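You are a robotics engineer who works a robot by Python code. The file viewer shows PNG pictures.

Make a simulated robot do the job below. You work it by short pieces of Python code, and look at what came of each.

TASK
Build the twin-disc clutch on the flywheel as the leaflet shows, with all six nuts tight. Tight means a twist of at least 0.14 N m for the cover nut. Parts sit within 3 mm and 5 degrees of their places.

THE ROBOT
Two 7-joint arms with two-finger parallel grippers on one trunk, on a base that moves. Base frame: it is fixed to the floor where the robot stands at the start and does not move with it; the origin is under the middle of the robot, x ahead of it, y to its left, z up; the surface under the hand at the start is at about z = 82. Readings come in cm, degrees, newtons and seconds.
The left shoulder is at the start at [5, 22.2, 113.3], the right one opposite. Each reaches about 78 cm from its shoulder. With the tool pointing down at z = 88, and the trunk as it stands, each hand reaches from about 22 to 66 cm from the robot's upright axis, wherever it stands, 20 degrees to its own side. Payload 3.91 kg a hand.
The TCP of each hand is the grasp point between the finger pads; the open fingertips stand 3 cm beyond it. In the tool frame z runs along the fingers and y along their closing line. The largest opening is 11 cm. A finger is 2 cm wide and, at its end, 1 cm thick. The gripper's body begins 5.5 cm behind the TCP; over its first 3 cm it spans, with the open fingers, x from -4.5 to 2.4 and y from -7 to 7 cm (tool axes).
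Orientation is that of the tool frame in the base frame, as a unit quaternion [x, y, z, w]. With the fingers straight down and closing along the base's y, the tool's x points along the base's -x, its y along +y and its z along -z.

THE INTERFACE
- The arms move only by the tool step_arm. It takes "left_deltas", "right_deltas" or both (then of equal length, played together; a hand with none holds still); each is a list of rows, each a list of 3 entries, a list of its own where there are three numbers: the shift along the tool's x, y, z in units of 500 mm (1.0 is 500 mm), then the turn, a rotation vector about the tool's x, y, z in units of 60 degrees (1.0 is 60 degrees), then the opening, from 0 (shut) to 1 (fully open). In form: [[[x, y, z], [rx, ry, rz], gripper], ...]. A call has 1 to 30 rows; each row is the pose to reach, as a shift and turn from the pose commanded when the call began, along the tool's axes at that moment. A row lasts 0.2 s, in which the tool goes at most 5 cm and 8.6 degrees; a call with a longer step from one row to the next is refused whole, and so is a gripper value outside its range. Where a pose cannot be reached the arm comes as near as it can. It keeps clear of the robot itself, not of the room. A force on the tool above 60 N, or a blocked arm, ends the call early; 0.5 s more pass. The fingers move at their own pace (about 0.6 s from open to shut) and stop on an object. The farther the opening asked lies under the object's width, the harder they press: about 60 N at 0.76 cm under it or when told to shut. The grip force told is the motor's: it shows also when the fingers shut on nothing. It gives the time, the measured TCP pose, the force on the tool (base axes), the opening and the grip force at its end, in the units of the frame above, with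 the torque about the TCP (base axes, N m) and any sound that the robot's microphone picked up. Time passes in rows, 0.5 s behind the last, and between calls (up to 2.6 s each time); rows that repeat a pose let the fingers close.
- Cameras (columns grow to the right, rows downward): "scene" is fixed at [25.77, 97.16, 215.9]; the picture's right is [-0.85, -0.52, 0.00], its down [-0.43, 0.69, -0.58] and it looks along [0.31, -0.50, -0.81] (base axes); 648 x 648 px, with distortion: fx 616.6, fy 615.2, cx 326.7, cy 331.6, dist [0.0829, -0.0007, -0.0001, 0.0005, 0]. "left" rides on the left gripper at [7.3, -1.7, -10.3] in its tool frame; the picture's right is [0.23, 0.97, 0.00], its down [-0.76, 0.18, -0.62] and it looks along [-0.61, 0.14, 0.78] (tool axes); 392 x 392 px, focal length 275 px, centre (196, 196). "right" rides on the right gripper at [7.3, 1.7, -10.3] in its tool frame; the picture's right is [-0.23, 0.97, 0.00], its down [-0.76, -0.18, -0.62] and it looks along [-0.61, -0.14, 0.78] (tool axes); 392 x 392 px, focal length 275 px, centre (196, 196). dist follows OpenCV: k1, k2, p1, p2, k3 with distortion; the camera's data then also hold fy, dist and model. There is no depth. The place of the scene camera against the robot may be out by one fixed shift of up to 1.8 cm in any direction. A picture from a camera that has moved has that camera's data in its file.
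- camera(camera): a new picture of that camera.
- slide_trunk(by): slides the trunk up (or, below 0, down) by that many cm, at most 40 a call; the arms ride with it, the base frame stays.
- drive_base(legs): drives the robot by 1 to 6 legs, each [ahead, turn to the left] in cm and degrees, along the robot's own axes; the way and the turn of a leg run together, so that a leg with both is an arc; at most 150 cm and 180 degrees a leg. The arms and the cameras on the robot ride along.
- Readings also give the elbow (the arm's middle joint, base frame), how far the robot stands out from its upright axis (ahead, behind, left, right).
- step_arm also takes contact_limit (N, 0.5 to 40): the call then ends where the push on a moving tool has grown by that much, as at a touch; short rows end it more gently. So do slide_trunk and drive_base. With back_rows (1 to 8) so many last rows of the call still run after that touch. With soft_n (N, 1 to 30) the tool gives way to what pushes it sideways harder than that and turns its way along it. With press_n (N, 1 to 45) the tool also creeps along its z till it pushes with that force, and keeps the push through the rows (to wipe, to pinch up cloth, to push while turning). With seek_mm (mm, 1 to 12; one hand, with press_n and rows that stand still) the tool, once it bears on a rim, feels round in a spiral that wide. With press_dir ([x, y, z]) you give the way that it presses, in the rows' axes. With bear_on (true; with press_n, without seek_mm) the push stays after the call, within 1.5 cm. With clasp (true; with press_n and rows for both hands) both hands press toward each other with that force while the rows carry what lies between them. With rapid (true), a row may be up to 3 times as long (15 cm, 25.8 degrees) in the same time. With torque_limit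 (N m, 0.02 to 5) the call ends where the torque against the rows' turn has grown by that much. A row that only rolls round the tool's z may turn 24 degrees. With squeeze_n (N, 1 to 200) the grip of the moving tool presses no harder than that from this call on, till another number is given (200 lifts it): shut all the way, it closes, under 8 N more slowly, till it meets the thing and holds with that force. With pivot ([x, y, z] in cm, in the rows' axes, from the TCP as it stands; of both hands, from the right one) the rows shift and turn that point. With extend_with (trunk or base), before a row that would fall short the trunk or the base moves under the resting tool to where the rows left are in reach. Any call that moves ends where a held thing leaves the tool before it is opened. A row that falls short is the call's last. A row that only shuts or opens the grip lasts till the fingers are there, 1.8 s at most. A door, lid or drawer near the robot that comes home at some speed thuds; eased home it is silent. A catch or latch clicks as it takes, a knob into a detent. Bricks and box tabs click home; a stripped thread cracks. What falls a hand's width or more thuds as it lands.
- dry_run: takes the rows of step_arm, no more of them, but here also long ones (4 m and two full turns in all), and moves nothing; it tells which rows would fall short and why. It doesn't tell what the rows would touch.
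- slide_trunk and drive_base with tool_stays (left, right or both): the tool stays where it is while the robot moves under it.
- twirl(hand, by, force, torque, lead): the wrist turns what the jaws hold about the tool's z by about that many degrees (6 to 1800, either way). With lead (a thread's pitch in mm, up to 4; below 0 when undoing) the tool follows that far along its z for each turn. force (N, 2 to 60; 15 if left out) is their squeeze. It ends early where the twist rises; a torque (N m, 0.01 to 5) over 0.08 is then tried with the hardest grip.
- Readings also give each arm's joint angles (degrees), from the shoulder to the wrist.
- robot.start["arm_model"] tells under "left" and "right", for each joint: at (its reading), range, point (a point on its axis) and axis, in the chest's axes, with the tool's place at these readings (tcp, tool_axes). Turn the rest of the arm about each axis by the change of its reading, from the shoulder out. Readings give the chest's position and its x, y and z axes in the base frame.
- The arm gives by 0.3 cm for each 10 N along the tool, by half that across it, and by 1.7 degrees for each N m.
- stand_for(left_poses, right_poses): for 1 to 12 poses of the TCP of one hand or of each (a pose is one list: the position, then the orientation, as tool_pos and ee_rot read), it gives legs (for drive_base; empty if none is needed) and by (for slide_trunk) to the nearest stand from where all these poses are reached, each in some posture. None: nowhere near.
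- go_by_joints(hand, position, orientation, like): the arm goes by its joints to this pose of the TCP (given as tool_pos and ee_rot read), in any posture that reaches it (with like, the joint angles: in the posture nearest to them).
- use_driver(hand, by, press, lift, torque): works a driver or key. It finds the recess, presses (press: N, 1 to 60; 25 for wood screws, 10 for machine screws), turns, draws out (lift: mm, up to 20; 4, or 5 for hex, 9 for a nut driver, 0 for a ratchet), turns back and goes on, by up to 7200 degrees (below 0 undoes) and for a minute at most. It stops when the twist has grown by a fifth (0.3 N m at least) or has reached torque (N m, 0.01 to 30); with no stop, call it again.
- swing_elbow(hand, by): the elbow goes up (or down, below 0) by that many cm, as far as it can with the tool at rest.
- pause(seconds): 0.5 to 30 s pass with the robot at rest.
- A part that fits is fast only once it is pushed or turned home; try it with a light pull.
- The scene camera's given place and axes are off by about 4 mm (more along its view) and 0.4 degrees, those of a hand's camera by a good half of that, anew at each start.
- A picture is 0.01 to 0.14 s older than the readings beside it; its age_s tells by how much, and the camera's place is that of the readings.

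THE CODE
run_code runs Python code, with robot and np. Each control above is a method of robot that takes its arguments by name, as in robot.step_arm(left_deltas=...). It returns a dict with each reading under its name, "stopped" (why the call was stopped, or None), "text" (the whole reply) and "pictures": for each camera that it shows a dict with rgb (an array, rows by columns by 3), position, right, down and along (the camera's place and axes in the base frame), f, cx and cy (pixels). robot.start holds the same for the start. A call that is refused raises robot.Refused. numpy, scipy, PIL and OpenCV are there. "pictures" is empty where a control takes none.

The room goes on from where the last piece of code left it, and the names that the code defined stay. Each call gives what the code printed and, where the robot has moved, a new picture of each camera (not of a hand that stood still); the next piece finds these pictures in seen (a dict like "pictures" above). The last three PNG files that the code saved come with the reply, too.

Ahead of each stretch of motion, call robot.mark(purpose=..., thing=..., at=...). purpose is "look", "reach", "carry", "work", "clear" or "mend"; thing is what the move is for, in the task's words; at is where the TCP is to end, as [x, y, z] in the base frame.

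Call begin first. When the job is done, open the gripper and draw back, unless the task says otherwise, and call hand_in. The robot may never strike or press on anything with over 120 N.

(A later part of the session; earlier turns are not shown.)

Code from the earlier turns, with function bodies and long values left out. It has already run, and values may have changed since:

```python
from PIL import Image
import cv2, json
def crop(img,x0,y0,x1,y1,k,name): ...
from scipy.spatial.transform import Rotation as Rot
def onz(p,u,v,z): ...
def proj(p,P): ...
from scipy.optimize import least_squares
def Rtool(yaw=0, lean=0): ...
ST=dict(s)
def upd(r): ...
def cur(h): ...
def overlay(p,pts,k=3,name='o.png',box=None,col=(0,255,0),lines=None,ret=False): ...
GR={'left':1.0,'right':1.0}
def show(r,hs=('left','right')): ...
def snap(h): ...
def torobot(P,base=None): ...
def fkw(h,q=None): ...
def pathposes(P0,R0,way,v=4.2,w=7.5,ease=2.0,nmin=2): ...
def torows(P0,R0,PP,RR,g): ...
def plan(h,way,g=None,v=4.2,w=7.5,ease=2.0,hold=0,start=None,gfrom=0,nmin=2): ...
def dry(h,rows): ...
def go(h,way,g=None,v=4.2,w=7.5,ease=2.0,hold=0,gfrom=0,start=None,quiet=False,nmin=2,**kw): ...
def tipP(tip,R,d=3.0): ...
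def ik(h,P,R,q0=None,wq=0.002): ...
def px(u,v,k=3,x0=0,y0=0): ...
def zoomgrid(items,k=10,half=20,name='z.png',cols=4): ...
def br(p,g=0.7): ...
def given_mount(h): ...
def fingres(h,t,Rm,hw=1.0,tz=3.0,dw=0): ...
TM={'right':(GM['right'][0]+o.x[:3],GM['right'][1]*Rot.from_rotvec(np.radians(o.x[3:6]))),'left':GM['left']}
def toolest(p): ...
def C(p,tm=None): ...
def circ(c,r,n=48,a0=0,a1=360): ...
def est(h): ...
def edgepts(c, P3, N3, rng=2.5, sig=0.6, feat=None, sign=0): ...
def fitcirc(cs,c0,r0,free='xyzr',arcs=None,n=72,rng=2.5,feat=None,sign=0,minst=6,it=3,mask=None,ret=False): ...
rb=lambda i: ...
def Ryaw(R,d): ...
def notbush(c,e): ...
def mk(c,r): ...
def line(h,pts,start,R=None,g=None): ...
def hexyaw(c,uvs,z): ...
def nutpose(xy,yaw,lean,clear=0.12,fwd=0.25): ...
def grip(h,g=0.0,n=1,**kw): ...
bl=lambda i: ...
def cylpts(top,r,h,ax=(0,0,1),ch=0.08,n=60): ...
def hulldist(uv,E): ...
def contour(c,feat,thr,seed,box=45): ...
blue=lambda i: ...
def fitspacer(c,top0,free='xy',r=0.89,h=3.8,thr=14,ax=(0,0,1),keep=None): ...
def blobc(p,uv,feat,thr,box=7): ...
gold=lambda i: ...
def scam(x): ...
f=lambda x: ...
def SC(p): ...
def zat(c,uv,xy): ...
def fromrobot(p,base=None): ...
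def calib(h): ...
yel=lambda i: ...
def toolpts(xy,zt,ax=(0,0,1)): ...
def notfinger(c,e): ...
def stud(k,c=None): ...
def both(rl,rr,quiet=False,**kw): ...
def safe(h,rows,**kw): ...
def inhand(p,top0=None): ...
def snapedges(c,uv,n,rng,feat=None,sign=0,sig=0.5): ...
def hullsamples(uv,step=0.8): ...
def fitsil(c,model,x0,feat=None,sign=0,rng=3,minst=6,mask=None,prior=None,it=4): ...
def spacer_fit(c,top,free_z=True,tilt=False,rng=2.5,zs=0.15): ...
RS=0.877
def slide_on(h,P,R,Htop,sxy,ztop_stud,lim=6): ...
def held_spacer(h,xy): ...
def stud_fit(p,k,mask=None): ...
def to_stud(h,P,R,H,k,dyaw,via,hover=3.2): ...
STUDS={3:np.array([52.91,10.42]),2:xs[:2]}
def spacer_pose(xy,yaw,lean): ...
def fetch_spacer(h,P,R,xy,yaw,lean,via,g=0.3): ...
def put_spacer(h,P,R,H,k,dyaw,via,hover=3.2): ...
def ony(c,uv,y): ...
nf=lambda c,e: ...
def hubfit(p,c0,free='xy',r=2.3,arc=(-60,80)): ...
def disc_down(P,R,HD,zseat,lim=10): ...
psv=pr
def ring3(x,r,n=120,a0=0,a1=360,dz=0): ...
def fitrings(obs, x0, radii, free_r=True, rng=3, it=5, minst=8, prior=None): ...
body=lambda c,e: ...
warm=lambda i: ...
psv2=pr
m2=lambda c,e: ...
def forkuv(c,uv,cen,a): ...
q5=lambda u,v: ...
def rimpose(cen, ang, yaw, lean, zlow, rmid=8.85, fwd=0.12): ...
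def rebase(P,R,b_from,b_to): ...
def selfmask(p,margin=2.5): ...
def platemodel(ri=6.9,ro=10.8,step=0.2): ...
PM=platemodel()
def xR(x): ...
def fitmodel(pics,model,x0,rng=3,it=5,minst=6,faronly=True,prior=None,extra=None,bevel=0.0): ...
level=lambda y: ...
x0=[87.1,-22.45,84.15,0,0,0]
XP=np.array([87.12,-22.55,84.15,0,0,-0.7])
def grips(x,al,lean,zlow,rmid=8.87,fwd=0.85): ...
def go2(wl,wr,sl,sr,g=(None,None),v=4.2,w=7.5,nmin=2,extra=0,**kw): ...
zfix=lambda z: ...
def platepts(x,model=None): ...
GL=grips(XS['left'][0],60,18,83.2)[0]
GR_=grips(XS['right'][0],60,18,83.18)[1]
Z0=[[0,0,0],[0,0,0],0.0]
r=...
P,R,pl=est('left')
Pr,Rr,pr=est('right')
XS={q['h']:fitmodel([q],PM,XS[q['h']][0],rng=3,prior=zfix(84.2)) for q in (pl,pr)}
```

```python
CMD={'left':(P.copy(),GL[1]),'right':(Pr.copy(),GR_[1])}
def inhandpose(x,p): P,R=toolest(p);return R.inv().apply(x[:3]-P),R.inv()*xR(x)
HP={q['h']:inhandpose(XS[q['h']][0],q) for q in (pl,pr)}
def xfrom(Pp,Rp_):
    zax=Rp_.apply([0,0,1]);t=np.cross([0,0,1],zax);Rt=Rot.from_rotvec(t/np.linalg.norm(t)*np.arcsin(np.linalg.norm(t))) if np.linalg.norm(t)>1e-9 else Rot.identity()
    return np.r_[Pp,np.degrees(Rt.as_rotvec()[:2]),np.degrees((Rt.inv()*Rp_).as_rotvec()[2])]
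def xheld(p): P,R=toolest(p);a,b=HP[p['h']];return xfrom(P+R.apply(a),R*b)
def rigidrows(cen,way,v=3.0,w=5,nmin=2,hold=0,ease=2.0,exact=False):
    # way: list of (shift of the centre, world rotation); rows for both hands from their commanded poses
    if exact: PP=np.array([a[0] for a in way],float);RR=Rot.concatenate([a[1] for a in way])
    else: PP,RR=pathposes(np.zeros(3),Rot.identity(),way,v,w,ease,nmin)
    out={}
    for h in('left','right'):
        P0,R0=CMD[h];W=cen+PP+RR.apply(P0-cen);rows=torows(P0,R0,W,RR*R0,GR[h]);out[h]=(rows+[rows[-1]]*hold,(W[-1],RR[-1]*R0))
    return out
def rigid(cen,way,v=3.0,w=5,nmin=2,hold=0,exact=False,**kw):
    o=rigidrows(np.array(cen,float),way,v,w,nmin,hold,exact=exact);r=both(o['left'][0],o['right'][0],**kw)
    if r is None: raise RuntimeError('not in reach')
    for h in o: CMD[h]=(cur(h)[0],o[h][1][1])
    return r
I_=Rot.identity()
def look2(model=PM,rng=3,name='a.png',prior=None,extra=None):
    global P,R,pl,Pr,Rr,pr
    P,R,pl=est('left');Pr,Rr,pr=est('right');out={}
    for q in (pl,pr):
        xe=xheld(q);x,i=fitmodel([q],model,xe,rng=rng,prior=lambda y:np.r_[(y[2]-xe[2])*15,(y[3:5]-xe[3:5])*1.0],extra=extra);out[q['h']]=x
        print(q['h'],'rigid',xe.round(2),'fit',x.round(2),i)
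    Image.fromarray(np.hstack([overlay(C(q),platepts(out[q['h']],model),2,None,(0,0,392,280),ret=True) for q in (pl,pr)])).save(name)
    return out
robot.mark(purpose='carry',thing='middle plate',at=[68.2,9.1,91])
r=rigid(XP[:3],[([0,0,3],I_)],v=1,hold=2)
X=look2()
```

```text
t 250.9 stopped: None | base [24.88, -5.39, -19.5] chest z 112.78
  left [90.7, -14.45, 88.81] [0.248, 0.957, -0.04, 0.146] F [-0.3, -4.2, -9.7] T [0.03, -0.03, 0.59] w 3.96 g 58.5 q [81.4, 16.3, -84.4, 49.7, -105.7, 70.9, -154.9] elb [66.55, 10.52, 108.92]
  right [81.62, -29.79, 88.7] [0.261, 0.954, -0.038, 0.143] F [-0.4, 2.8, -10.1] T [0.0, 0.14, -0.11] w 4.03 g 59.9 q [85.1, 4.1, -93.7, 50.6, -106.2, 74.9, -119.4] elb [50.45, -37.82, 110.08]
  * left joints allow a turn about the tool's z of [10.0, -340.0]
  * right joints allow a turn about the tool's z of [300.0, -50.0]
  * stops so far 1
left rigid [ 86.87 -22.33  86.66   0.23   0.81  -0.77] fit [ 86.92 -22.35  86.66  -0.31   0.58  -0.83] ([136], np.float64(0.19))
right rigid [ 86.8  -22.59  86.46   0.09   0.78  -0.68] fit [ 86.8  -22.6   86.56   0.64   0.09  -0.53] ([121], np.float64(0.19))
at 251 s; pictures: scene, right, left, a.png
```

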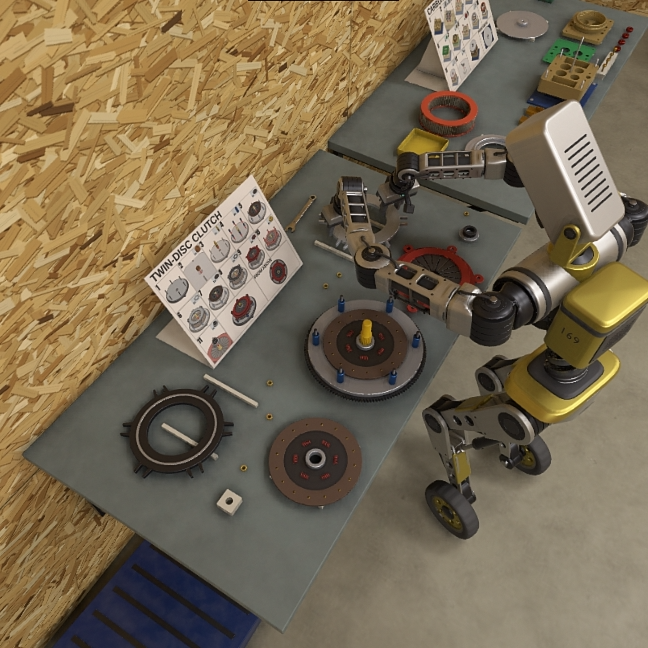

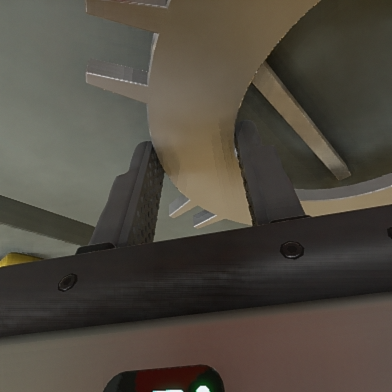

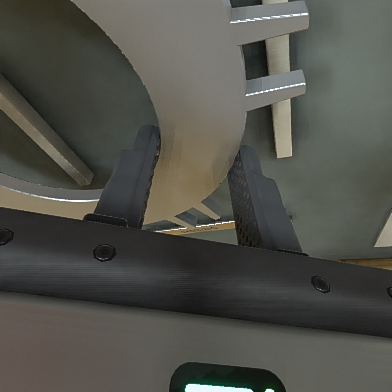

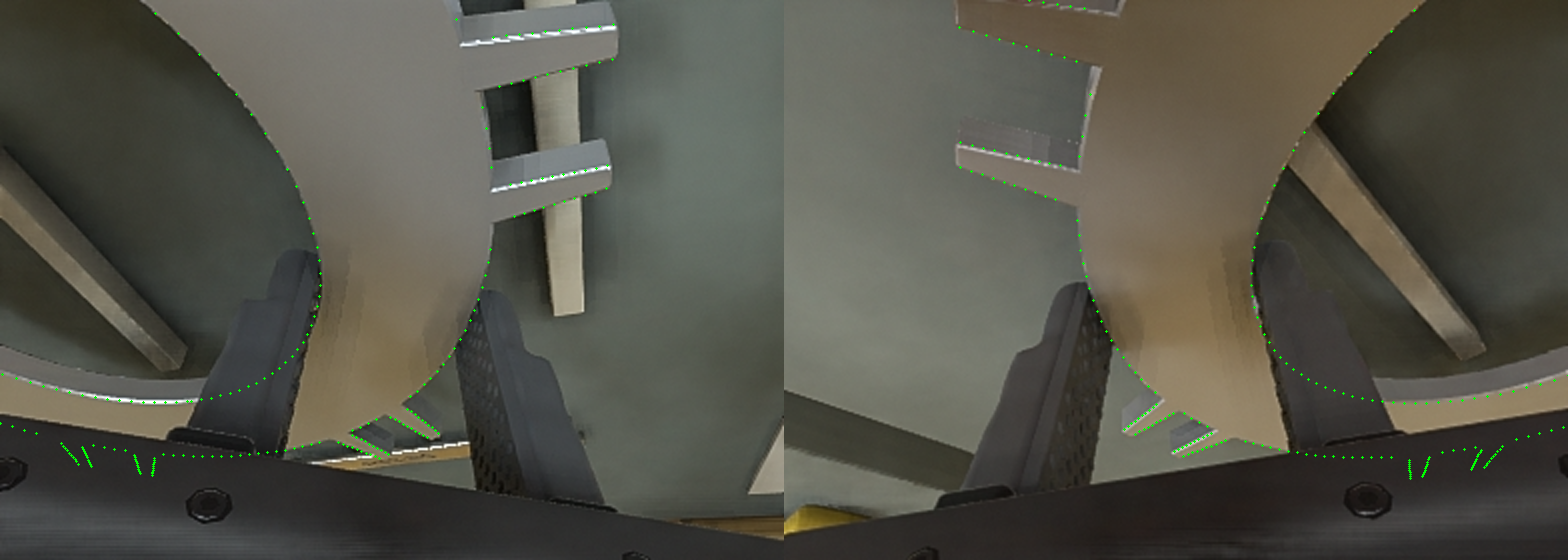

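```python
xm=(X['left']+X['right'])/2;B_=list(ST['robot x, y, heading']);Bn=[B_[0],B_[1],30.0]
tc=fromrobot(torobot([63.8,16.8,99.2],Bn),B_);dy=(60-30+B_[2])-xm[5];print(tc,dy)
Rz=lambda a:Rot.from_euler('z',a,degrees=True)
r=rigid(xm[:3],[([-3,0.3,5],Rz(dy*.15)),(tc-xm[:3],Rz(dy))],v=3,w=4)
X=look2()
xm=(X['left']+X['right'])/2
if xm[2]>98.6 and abs(xm[3:5]).max()<2:
    B_=list(ST['robot x, y, heading']);r=upd(robot.drive_base(legs=[[0,30-B_[2]]]));show(r)
    for h in CMD: CMD[h]=(cur(h)[0],Ryaw(CMD[h][1],ST['robot x, y, heading'][2]-B_[2]))
    X=look2()
```

```text
[ 67.02992642 -20.57374799  99.2       ] 11.1785
t 253.5 stopped: None | base [24.88, -5.39, -19.5] chest z 112.89
  left [69.26, -11.86, 101.82] [0.152, 0.976, -0.021, 0.155] F [4.0, -5.0, -12.0] T [0.3, -0.07, 0.84] w 3.93 g 57.6 q [93.6, 31.7, -80.4, 111.6, -100.9, 97.1, -99.9] elb [66.26, 18.01, 115.02]
  right [63.43, -28.69, 101.61] [0.169, 0.974, -0.021, 0.148] F [-4.0, 5.2, -6.9] T [0.22, 0.06, -0.01] w 4.03 g 59.5 q [98.5, 33.5, -86.2, 111.5, -97.1, 91.1, -102.2] elb [41.49, -50.52, 116.76]
  * left joints allow a turn about the tool's z of [70.0, -280.0]
  * right joints allow a turn about the tool's z of [280.0, -70.0]
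  * stops so far 1
left rigid [ 67.14 -20.46  99.69   0.34   0.25  10.67] fit [ 67.14 -20.45  99.69   0.12   0.28  10.36] ([139], np.float64(0.17))
right rigid [ 67.14 -20.66  99.47   0.37   0.43  10.39] fit [ 6.725e+01 -2.069e+01  9.934e+01  1.100e-01  8.000e-02  1.029e+01] ([126], np.float64(0.17))
t 256.3 stopped: None | base [24.98, -5.73, 30.1] chest z 112.81
  left [58.55, 24.0, 101.73] [-0.274, 0.949, 0.046, 0.151] F [5.3, -0.5, -12.1] T [0.15, 0.17, 0.83] w 3.93 g 56.9 q [93.5, 31.7, -80.4, 111.8, -101.1, 97.0, -99.6] elb [33.77, 41.53, 114.62]
  right [67.71, 8.79, 101.47] [-0.257, 0.955, 0.045, 0.142] F [-5.5, 0.6, -6.7] T [0.19, 0.26, -0.03] w 4.03 g 59.6 q [98.4, 33.6, -86.3, 111.5, -97.2, 91.0, -102.4] elb [69.9, -22.1, 116.94]
  * stops so far 1
left rigid [6.380e+01 1.681e+01 9.956e+01 8.000e-02 2.400e-01 6.044e+01] fit [63.81 16.84 99.55 -0.23  0.12 60.1 ] ([134], np.float64(0.19))
right rigid [63.98 16.8  99.38 -0.    0.67 60.2 ] fit [6.397e+01 1.681e+01 9.939e+01 4.000e-02 7.000e-01 6.014e+01] ([124], np.float64(0.16))
at 256 s; pictures: scene, right, left, a.png
```

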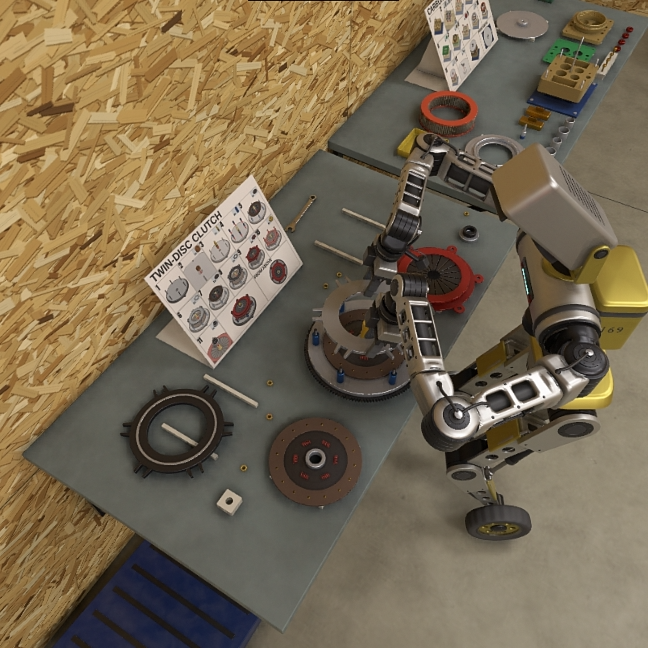

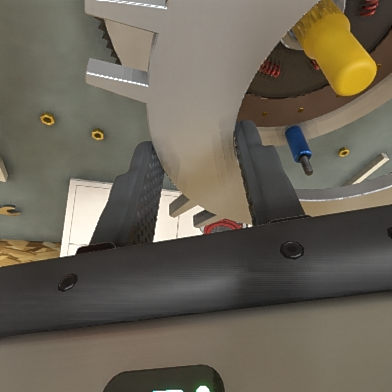

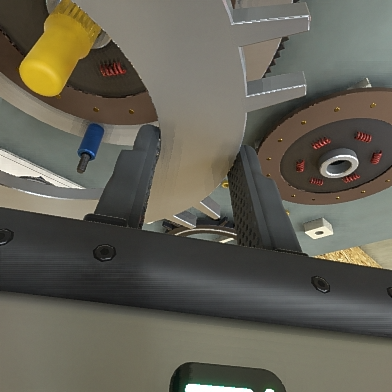

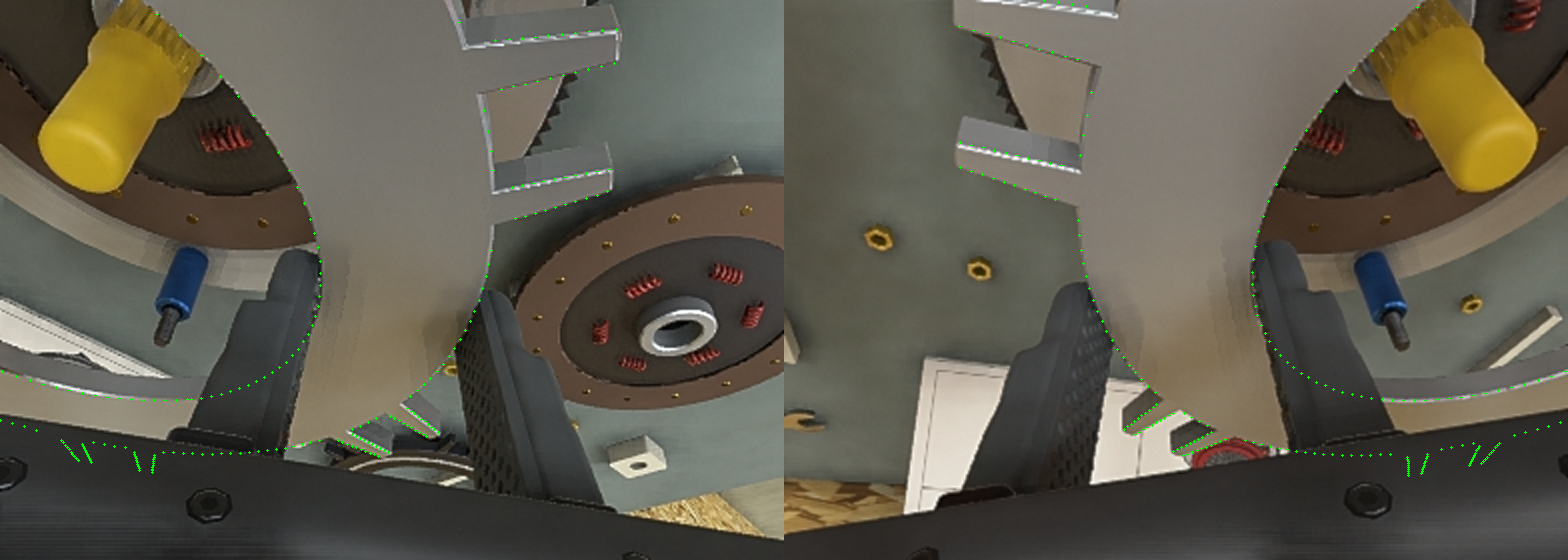

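```python
xm=(X['left']+X['right'])/2
r=rigid(xm[:3],[(np.array([63.8,16.8,92.7])-xm[:3],Rz(60-xm[5]))],v=1.6,contact_limit=8)
X=look2()
zoomgrid([(pl,272,50),(pr,115,50),(pl,197,205),(pr,195,205)],k=6,half=50,name='b.png',cols=2)
```

```text
t 259.6 stopped: None | base [24.98, -5.72, 30.2] chest z 112.81
  left [58.3, 24.09, 94.95] [-0.275, 0.949, 0.047, 0.149] F [-0.7, 2.5, -12.5] T [0.11, 0.04, 0.18] w 3.93 g 56.9 q [86.6, 32.7, -85.8, 113.6, -109.7, 91.4, -97.7] elb [33.51, 41.95, 111.58]
  right [67.47, 8.75, 94.8] [-0.255, 0.955, 0.044, 0.143] F [1.1, -2.2, -6.9] T [0.32, 0.38, -0.06] w 4.03 g 60.7 q [91.4, 33.7, -91.3, 113.2, -106.0, 85.5, -99.6] elb [70.25, -22.16, 113.24]
  * left joints allow a turn about the tool's z of [70.0, -280.0]
  * right joints allow a turn about the tool's z of [280.0, -70.0]
  * stops so far 1
left rigid [6.355e+01 1.692e+01 9.287e+01 8.000e-02 4.600e-01 6.065e+01] fit [63.5  16.9  92.87 -0.18  0.52 59.93] ([137], np.float64(0.17))
right rigid [ 6.381e+01  1.685e+01  9.269e+01 -9.000e-02  6.200e-01  5.999e+01] fit [6.390e+01 1.692e+01 9.259e+01 2.000e-02 2.800e-01 5.982e+01] ([119], np.float64(0.19))
at 260 s; pictures: scene, right, left, a.png, b.png
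```

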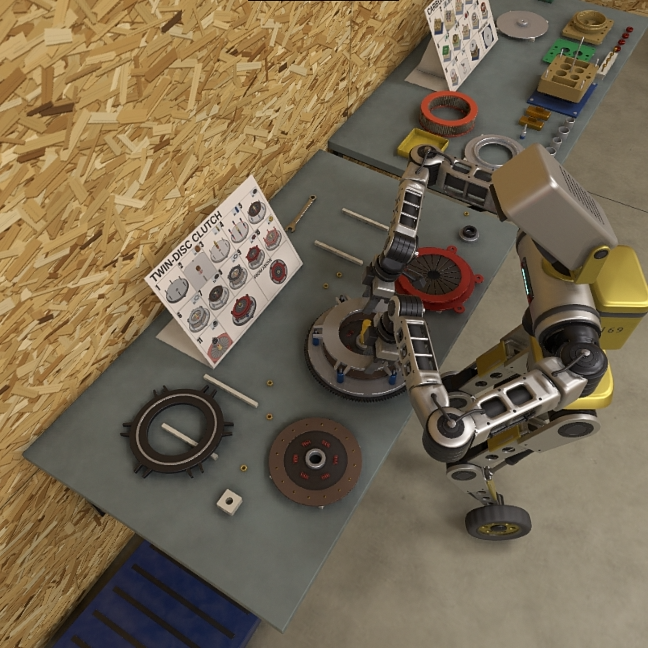

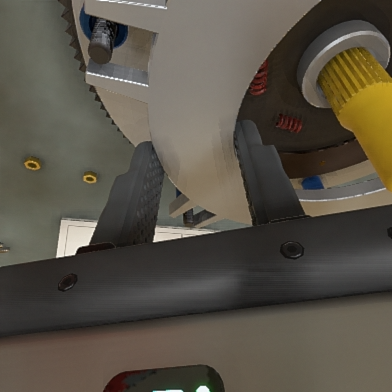

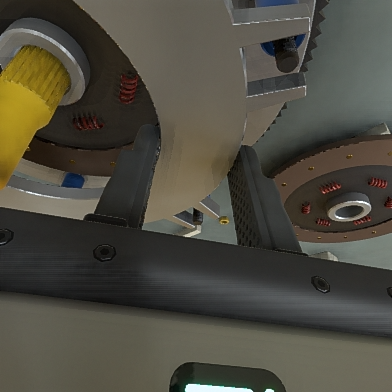

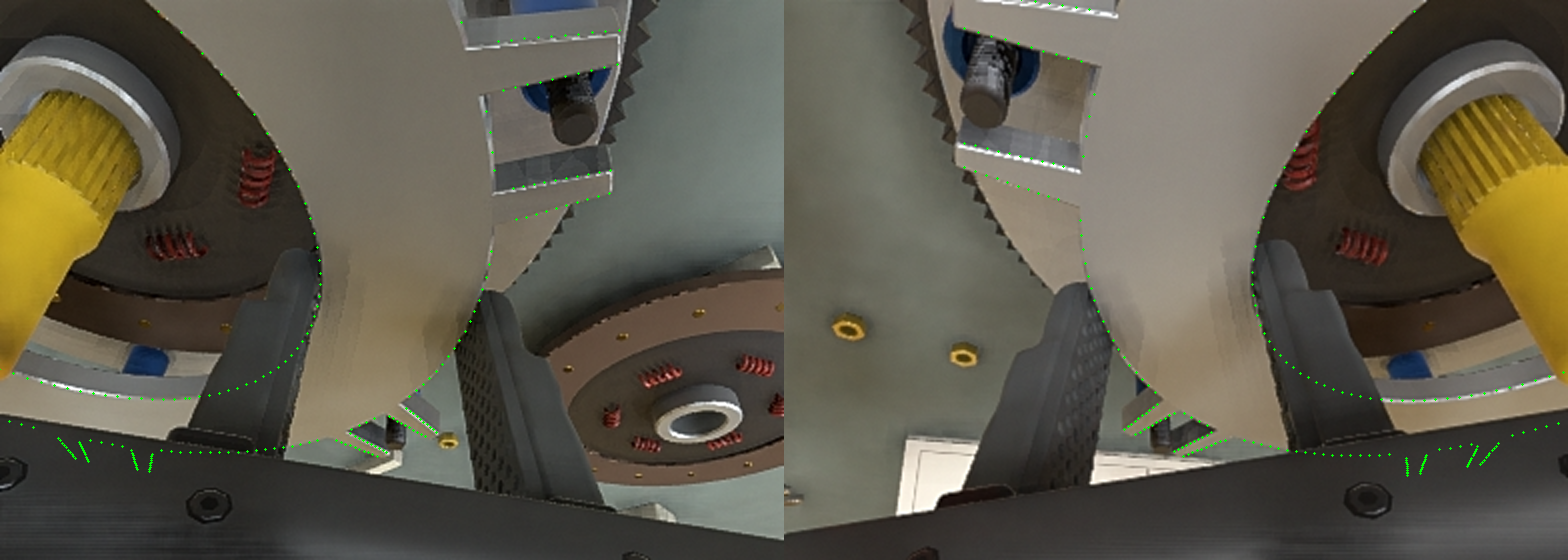

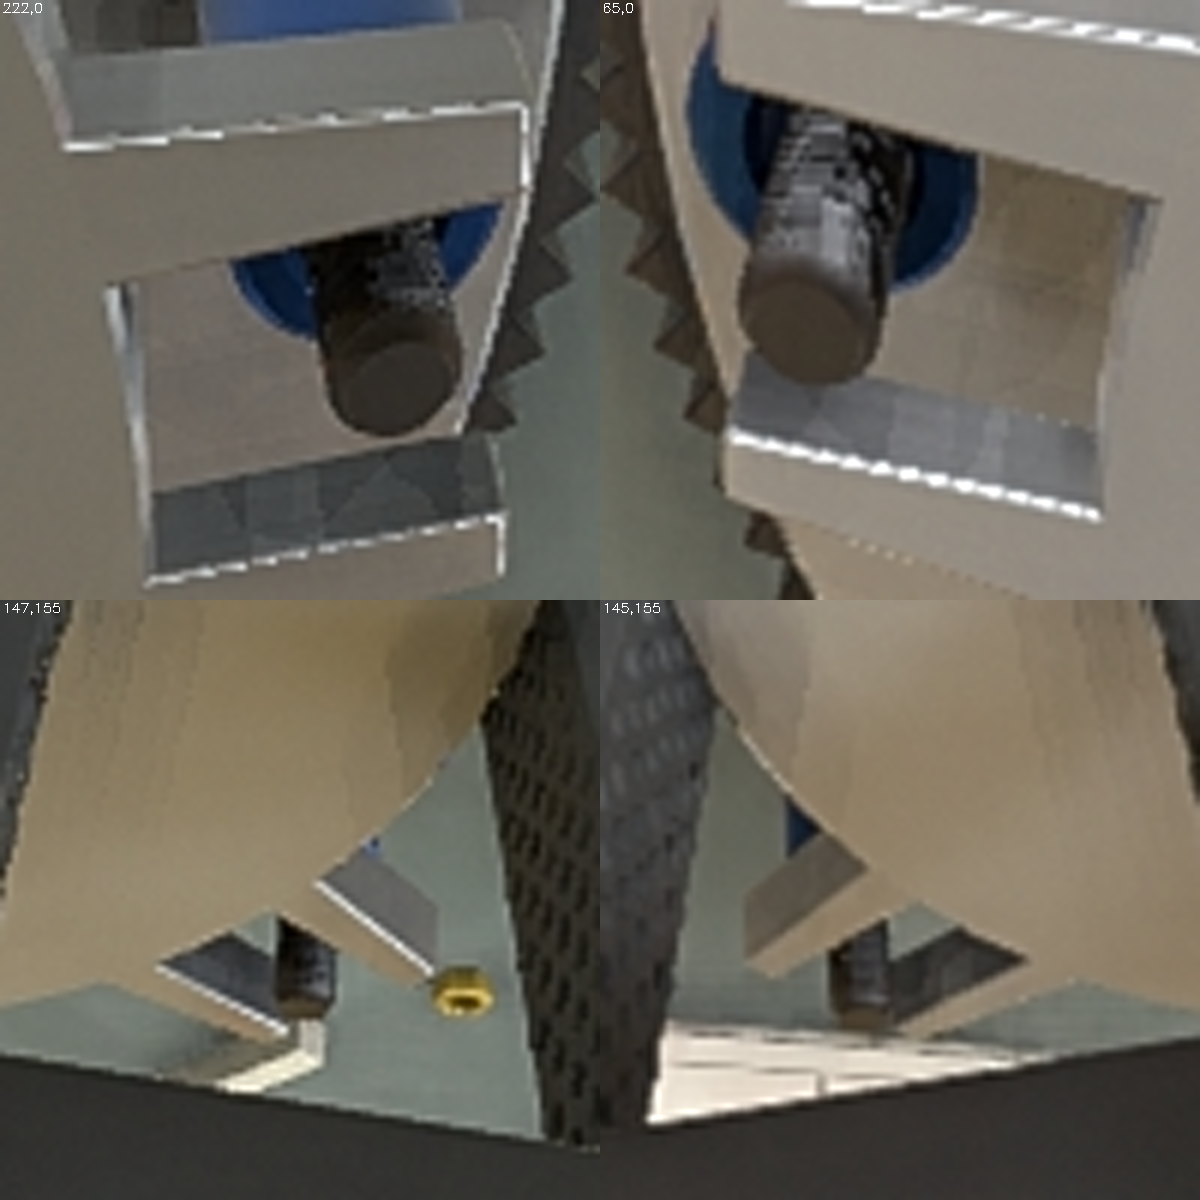

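```python
def fork_err(items,X):
    A=[];b=[]
    for q,k,uv,wt in items:
        x=X[q['h']];s_=onz(C(q),*uv,92.82);a=np.radians(30+60*k+(x[5]+30)%60-30);u=np.array([np.cos(a),np.sin(a)]);v=np.array([-u[1],u[0]])
        d=s_[:2]-x[:2];print(q['h'],k,'u %.2f v %.2f'%(d@u,d@v),s_[:2].round(2),STUDS[k])
        A+=[wt*np.r_[v,12.5*np.pi/180],wt*.6*np.r_[u,0]];b+=[wt*(d@v),wt*.6*(d@u-12.5)]
    o=np.linalg.lstsq(np.array(A),np.array(b),rcond=None)[0];print('move plate by',o.round(3),'res',(np.array(A)@o-b).round(2));return o
o=fork_err([(pl,2,px(397,387,6,222,0),1),(pr,4,px(212,332,6,65,0),1),(pl,1,px(305,405,6,147,155),.4),(pr,5,px(260,412,6,145,155),.4)],X)
```

```text
left 2 u 12.29 v -0.07 [52.9  23.12] [52.863 23.036]
right 4 u 12.54 v 0.13 [63.99  4.37] [63.853  4.148]
left 1 u 12.60 v -0.31 [63.83 29.5 ] [63.796 29.442]
right 5 u 12.55 v -0.02 [74.73 10.59] [74.721 10.526]
move plate by [ 0.183 -0.06  -0.223] res [-0.02  0.01  0.    0.01  0.03 -0.04  0.    0.03]
at 260 s; pictures: none, as the robot has not moved
```

```python
xm=(X['left']+X['right'])/2;d=np.r_[o[:2],0];Rq=Rz(o[2])
zs=[0.2,0.5,0.75,0.95,1.2,1.7,2.4,3.1,3.5,3.75,3.95,4.15,4.35,4.55]
r=rigid(xm[:3],[(d-[0,0,z],Rq) for z in zs],exact=True,contact_limit=7)
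X=look2()
```

```text
t 261.4 stopped: stopped in row 7 (left hand): the force on the tool changed by as much as was asked; the commanded pose now lies on the row's line, as far along as the tool got | base [24.97, -5.72, 30.2] chest z 112.79
  left [58.49, 24.17, 94.07] [-0.272, 0.949, 0.048, 0.151] F [-0.8, -0.7, -11.4] T [0.22, 0.15, 0.17] w 3.93 g 57.0 q [85.7, 32.4, -86.6, 113.2, -111.2, 90.4, -97.9] elb [33.72, 41.77, 111.06]
  right [67.4, 8.64, 93.61] [-0.253, 0.955, 0.042, 0.147] F [0.5, 0.1, -7.5] T [0.13, 0.24, -0.27] w 4.01 g 59.4 q [90.3, 33.7, -92.3, 113.5, -108.1, 84.8, -98.7] elb [69.83, -21.96, 113.07]
  * left joints allow a turn about the tool's z of [80.0, -280.0]
  * right joints allow a turn about the tool's z of [290.0, -70.0]
  * stops so far 1
  * stopped in row 7 (left hand) the force on the tool changed by as much as was asked; the commanded pose now lies on the row's line, as far along as the tool got
left rigid [63.77 16.96 91.91  0.35  0.29 60.39] fit [ 6.369e+01  1.693e+01  9.186e+01  6.200e-01 -3.000e-02  5.930e+01] ([132], np.float64(0.2))
right rigid [63.83 16.73 91.44 -0.13  0.14 59.6 ] fit [63.94 16.8  91.44  0.67 -0.   59.14] ([121], np.float64(0.19))
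at 262 s; pictures: scene, right, left, a.png
```

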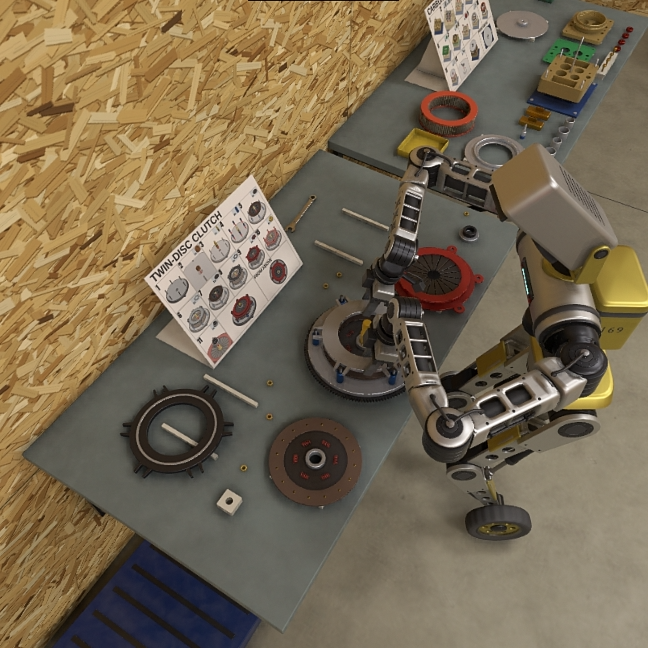

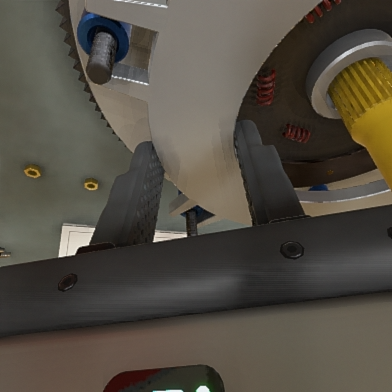

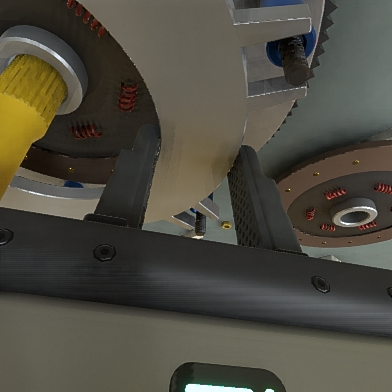

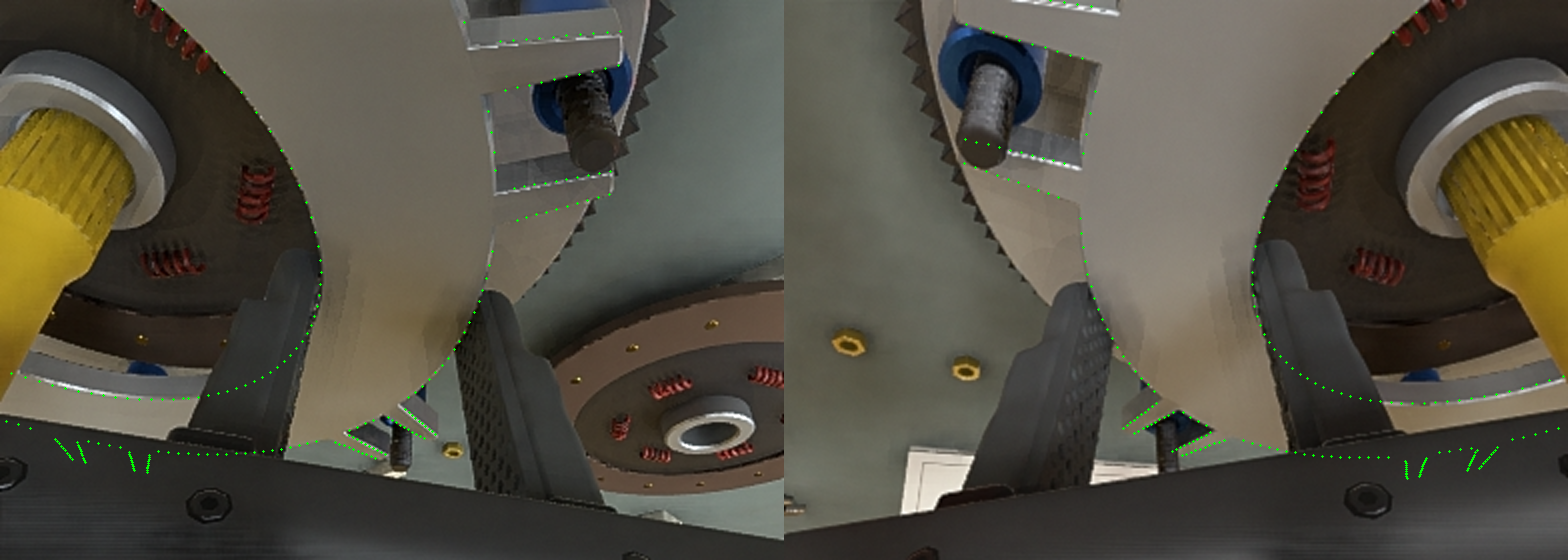

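```python
zoomgrid([(pl,282,55),(pr,112,55),(pl,197,205),(pr,195,205)],k=6,half=50,name='b.png',cols=2)
ps=snap('scene');crop(ps['rgb'],300,285,420,400,8,'a.png')
```

```text
at 262 s; pictures: b.png, a.png
```

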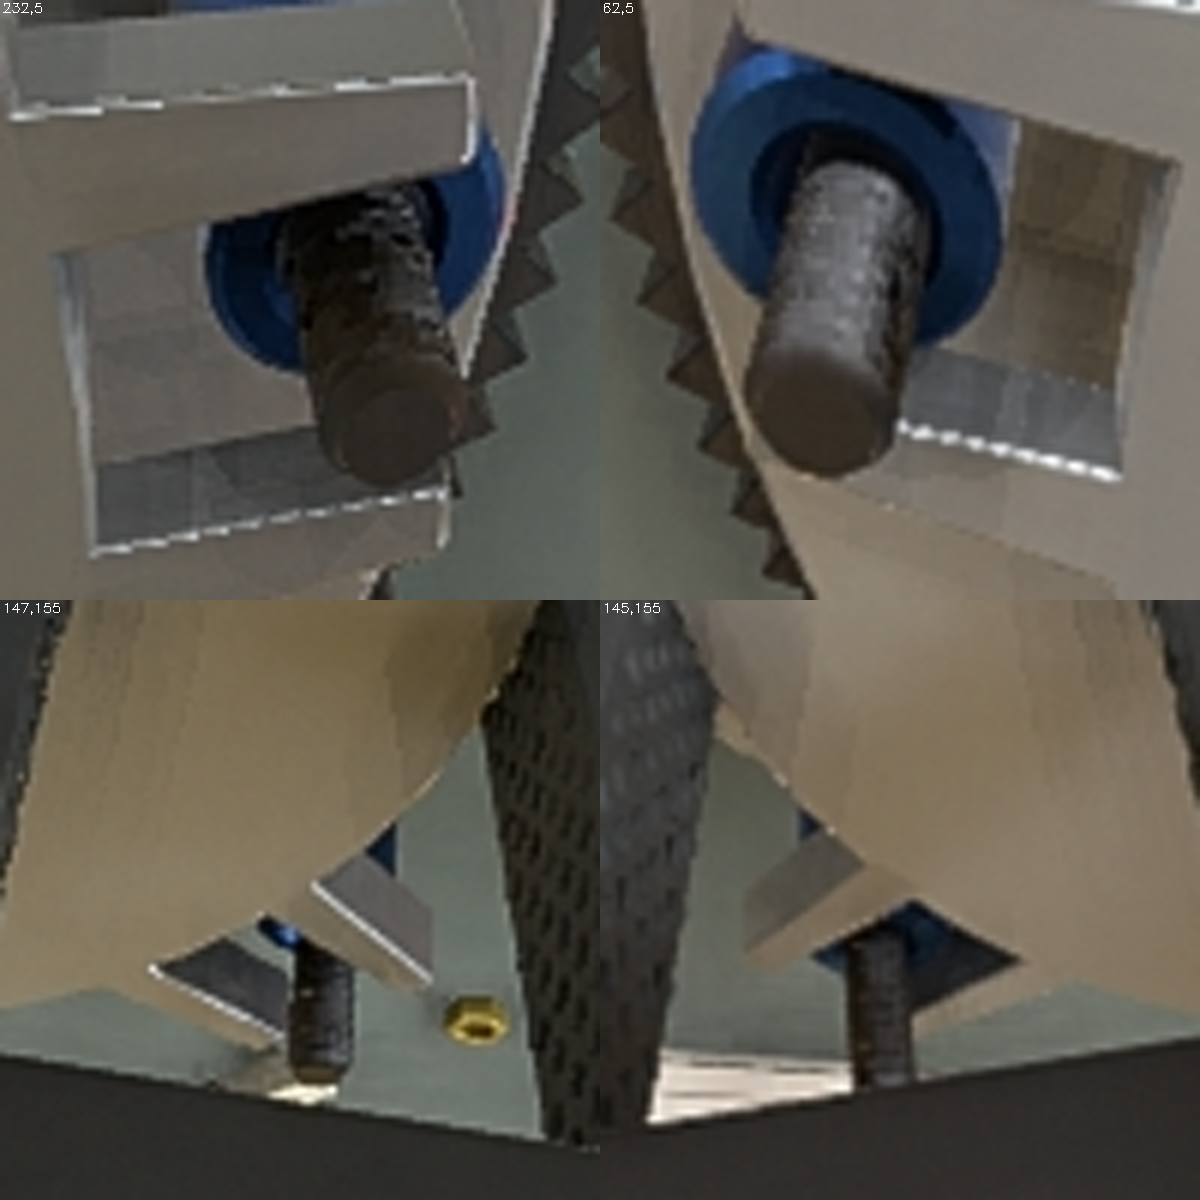

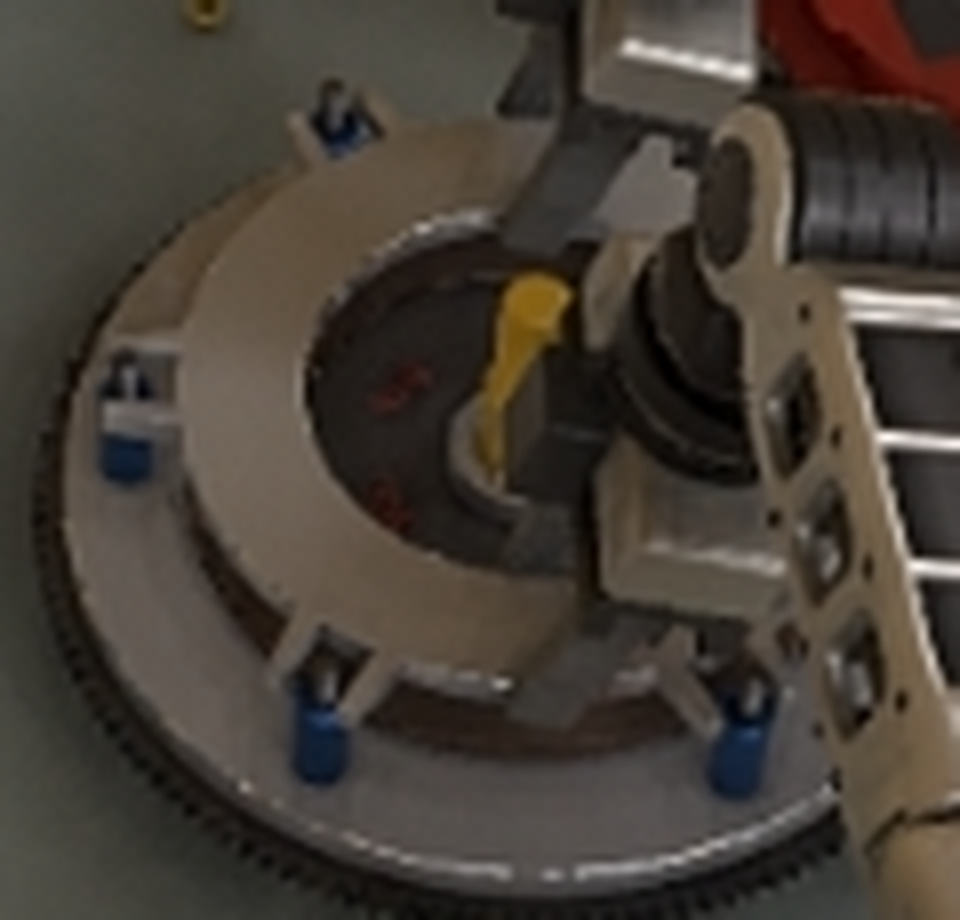

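```python
o=fork_err([(pl,2,px(393,430,6,232,5),1),(pr,4,px(222,424,6,62,5),1),(pl,1,px(320,470,6,147,155),.4)],X)
for q,k,arc in((pl,2,(-60,120)),(pr,4,(-150,170))):
    x=X[q['h']];z,i=fitcirc([C(q)],np.r_[STUDS[k],90.82],RS,'xy',arcs=[arc],feat=blue,sign=-1,rng=5,minst=10)
    a=np.radians(30+60*k+x[5]-60);u=np.array([np.cos(a),np.sin(a)]);v=np.array([-u[1],u[0]]);d=z[:2]-x[:2];print(k,z,i,'u %.2f v %.2f'%(d@u,d@v))
```

```text
left 2 u 12.46 v 0.09 [52.93 23.21] [52.863 23.036]
right 4 u 12.45 v 0.12 [63.87  4.35] [63.853  4.148]
left 1 u 12.72 v -0.03 [63.88 29.65] [63.796 29.442]
move plate by [0.033 0.013 0.431] res [-0.02  0.01  0.01  0.02  0.04 -0.05]
2 [52.927 23.235 90.82   0.877] (36, 0.07) u 12.47 v 0.07
4 [63.774  4.266 90.82   0.877] (42, 0.18) u 12.53 v 0.03
at 262 s; pictures: none, as the robot has not moved
```

```python
xm=(X['left']+X['right'])/2;Rq=Rz(0.6)
zs=[-0.1,-0.1,0.1,0.3,0.55,0.9,1.5,2.1,2.45,2.7,2.9,3.1,3.3,3.5]
r=rigid(xm[:3],[(np.array([0.02,0,-z]),Rq) for z in zs],exact=True,contact_limit=7)
X=look2()
```

```text
t 264.8 stopped: stopped in row 13 (right hand): the force on the tool changed by as much as was asked; the commanded pose now lies on the row's line, as far along as the tool got | base [24.98, -5.73, 30.2] chest z 112.8
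  left [58.58, 24.08, 91.11] [-0.276, 0.948, 0.044, 0.151] F [-0.4, -0.5, -10.0] T [0.04, 0.09, 0.32] w 3.93 g 56.8 q [82.7, 32.4, -88.8, 112.8, -114.7, 87.8, -96.8] elb [33.69, 41.81, 109.4]
  right [67.53, 8.73, 90.94] [-0.258, 0.954, 0.038, 0.147] F [0.1, 0.3, -3.3] T [0.1, 0.05, -0.34] w 4.01 g 60.4 q [87.5, 33.4, -94.5, 112.7, -111.6, 82.5, -98.7] elb [70.47, -21.94, 111.6]
  * left joints allow a turn about the tool's z of [80.0, -290.0]
  * right joints allow a turn about the tool's z of [290.0, -70.0]
  * stops so far 1
  * stopped in row 13 (right hand) the force on the tool changed by as much as was asked; the commanded pose now lies on the row's line, as far along as the tool got
left rigid [ 6.380e+01  1.690e+01  8.906e+01 -6.000e-02  1.800e-01  6.080e+01] fit [6.370e+01 1.684e+01 8.902e+01 2.900e-01 1.000e-02 5.975e+01] ([124], np.float64(0.19))
right rigid [ 6.387e+01  1.673e+01  8.872e+01 -5.800e-01 -2.000e-02  6.010e+01] fit [63.83 16.71 88.98  0.79  0.62 60.03] ([117], np.float64(0.17))
at 265 s; pictures: scene, right, left, a.png
```

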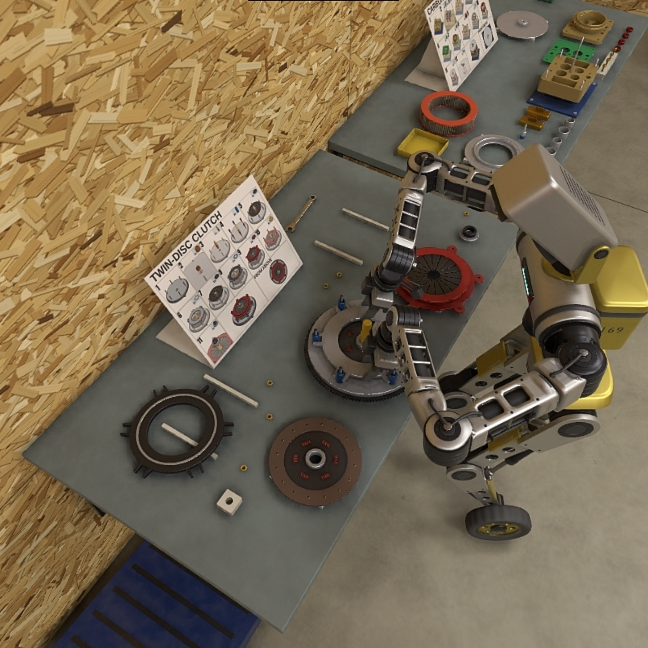

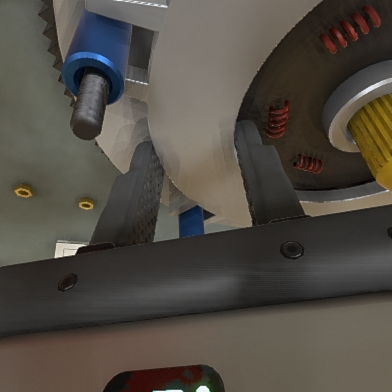

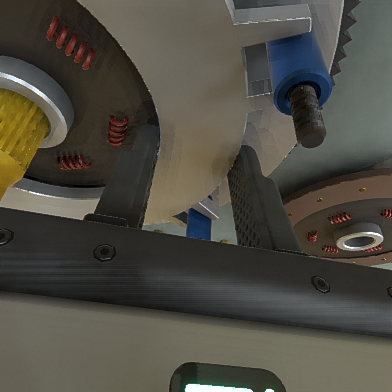

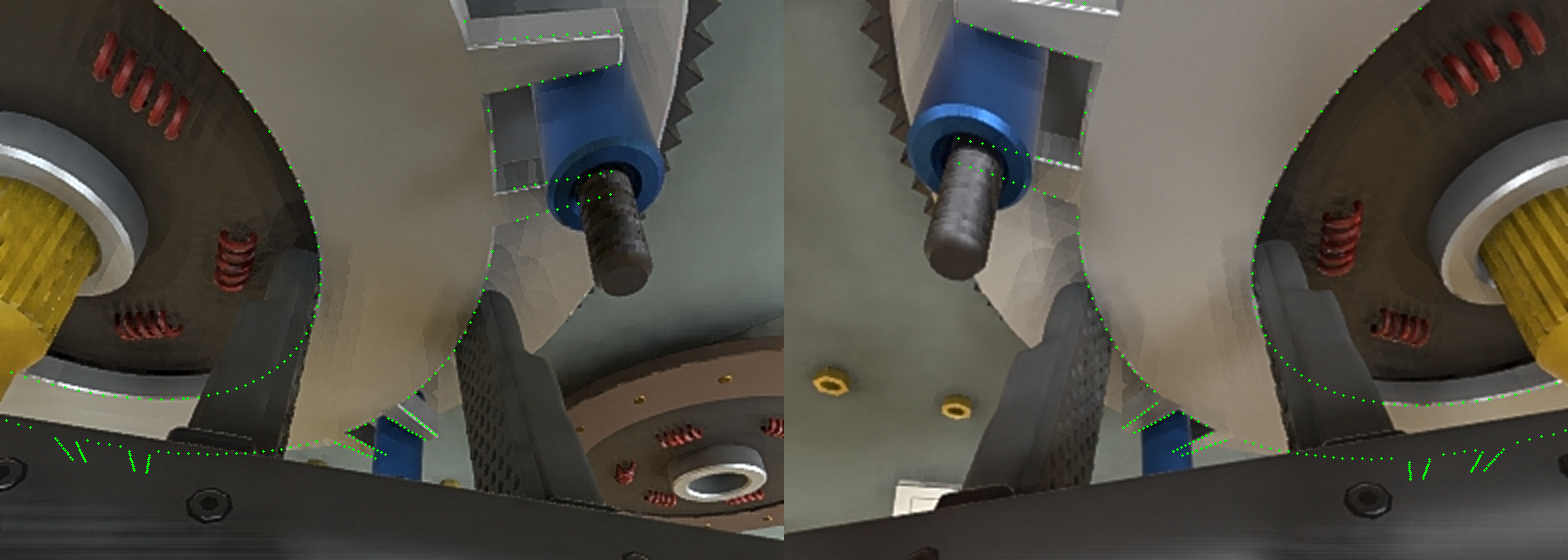

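```python
xm=(X['left']+X['right'])/2
robot.mark(purpose='clear',thing='middle plate',at=[66,-2,101])
def release2(down=0.35,g=0.43):
    rows={}
    for h in('left','right'):
        P0,R0=CMD[h];rows[h]=line(h,[P0-[0,0,down*.6],P0-[0,0,down]],(P0,R0))+line(h,[P0-[0,0,down*.6],P0-[0,0,0],P0+[0,0,1.5],P0+[0,0,4]],(P0,R0),g=g)
    return both(rows['left'],rows['right'])
r=release2()
P,R,pl=est('left');Pr,Rr,pr=est('right')
for q in (pl,pr): print(fitmodel([q],PM,[63.8,16.8,88.95,0,0,60],rng=3,prior=level))
Rd=Rtool(40,0);HUB2=np.array([58.7,48.79,84.66])
robot.mark(purpose='reach',thing='friction disc',at=tipP(HUB2-[0,0,.85],Rd).tolist())
r=go2([(P+[-.5,1,4],R),([58,38,98.5],Rtool(36,6)),(tipP(HUB2+[0,0,2.3],Rd),Rd)],[(Pr+[.5,-1,4],Rr),([69,-7,101],Rtool(20,12))],(P,R),(Pr,Rr),g=(.52,.47))
P,R,p=est('left');x,i=fitcirc([C(p)],HUB2,2.3,'xyz',n=90,rng=3,sign=-1,minst=12);print(x,i)
overlay(C(p),circ(x[:3],2.3),3,'b.png',(0,0,392,260))
ps=snap('scene');crop(ps['rgb'],295,280,435,410,7,'a.png')
```

```text
t 266.4 stopped: None | base [24.97, -5.73, 30.2] chest z 112.92
  left [58.56, 23.85, 95.21] [-0.276, 0.948, 0.046, 0.152] F [0.6, 0.4, 0.7] T [0.02, 0.0, 0.0] w 4.77 g 0.1 q [86.7, 31.9, -85.6, 113.0, -109.6, 91.6, -97.5] elb [34.11, 41.78, 111.7]
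  right [67.56, 8.41, 94.94] [-0.26, 0.953, 0.045, 0.146] F [0.0, 0.2, 0.2] T [-0.01, -0.03, -0.02] w 4.69 g 0.1 q [91.2, 34.5, -91.0, 113.6, -106.3, 85.3, -100.7] elb [70.41, -22.36, 113.48]
  * left joints allow a turn about the tool's z of [80.0, -280.0]
  * right joints allow a turn about the tool's z of [290.0, -70.0]
  * stops so far 1
(array([6.3781e+01, 1.6874e+01, 8.8927e+01, 0.0000e+00, 8.0000e-03,
       6.0042e+01]), ([158], np.float64(0.07)))
(array([ 6.3849e+01,  1.6657e+01,  8.8846e+01, -9.0000e-03,  6.0000e-03,
        6.0031e+01]), ([153], np.float64(0.07)))
t 268.9 stopped: None | base [24.97, -5.72, 30.2] chest z 112.92
  left [58.63, 48.88, 89.89] [-0.339, 0.941, -0.001, 0.002] F [0.7, -0.5, -0.1] T [-0.01, 0.03, 0.01] w 5.76 g 0.0 q [81.8, 39.6, -82.9, 63.2, -96.4, 88.6, -147.1] elb [30.02, 43.09, 109.76]
  right [68.92, -6.93, 101.08] [-0.171, 0.98, 0.021, 0.1] F [0.6, -0.9, 0.0] T [0.0, -0.02, 0.0] w 5.2 g 0.0 q [97.0, 63.1, -82.7, 128.2, -90.5, 95.5, -105.0] elb [66.56, -36.91, 115.15]
  * left joints allow a turn about the tool's z of [20.0, -320.0]
  * right joints allow a turn about the tool's z of [270.0, -60.0]
  * stops so far 1
[58.778 48.881 84.703  2.3  ] (88, 0.08)
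at 269 s; pictures: scene, right, left, b.png, a.png
```

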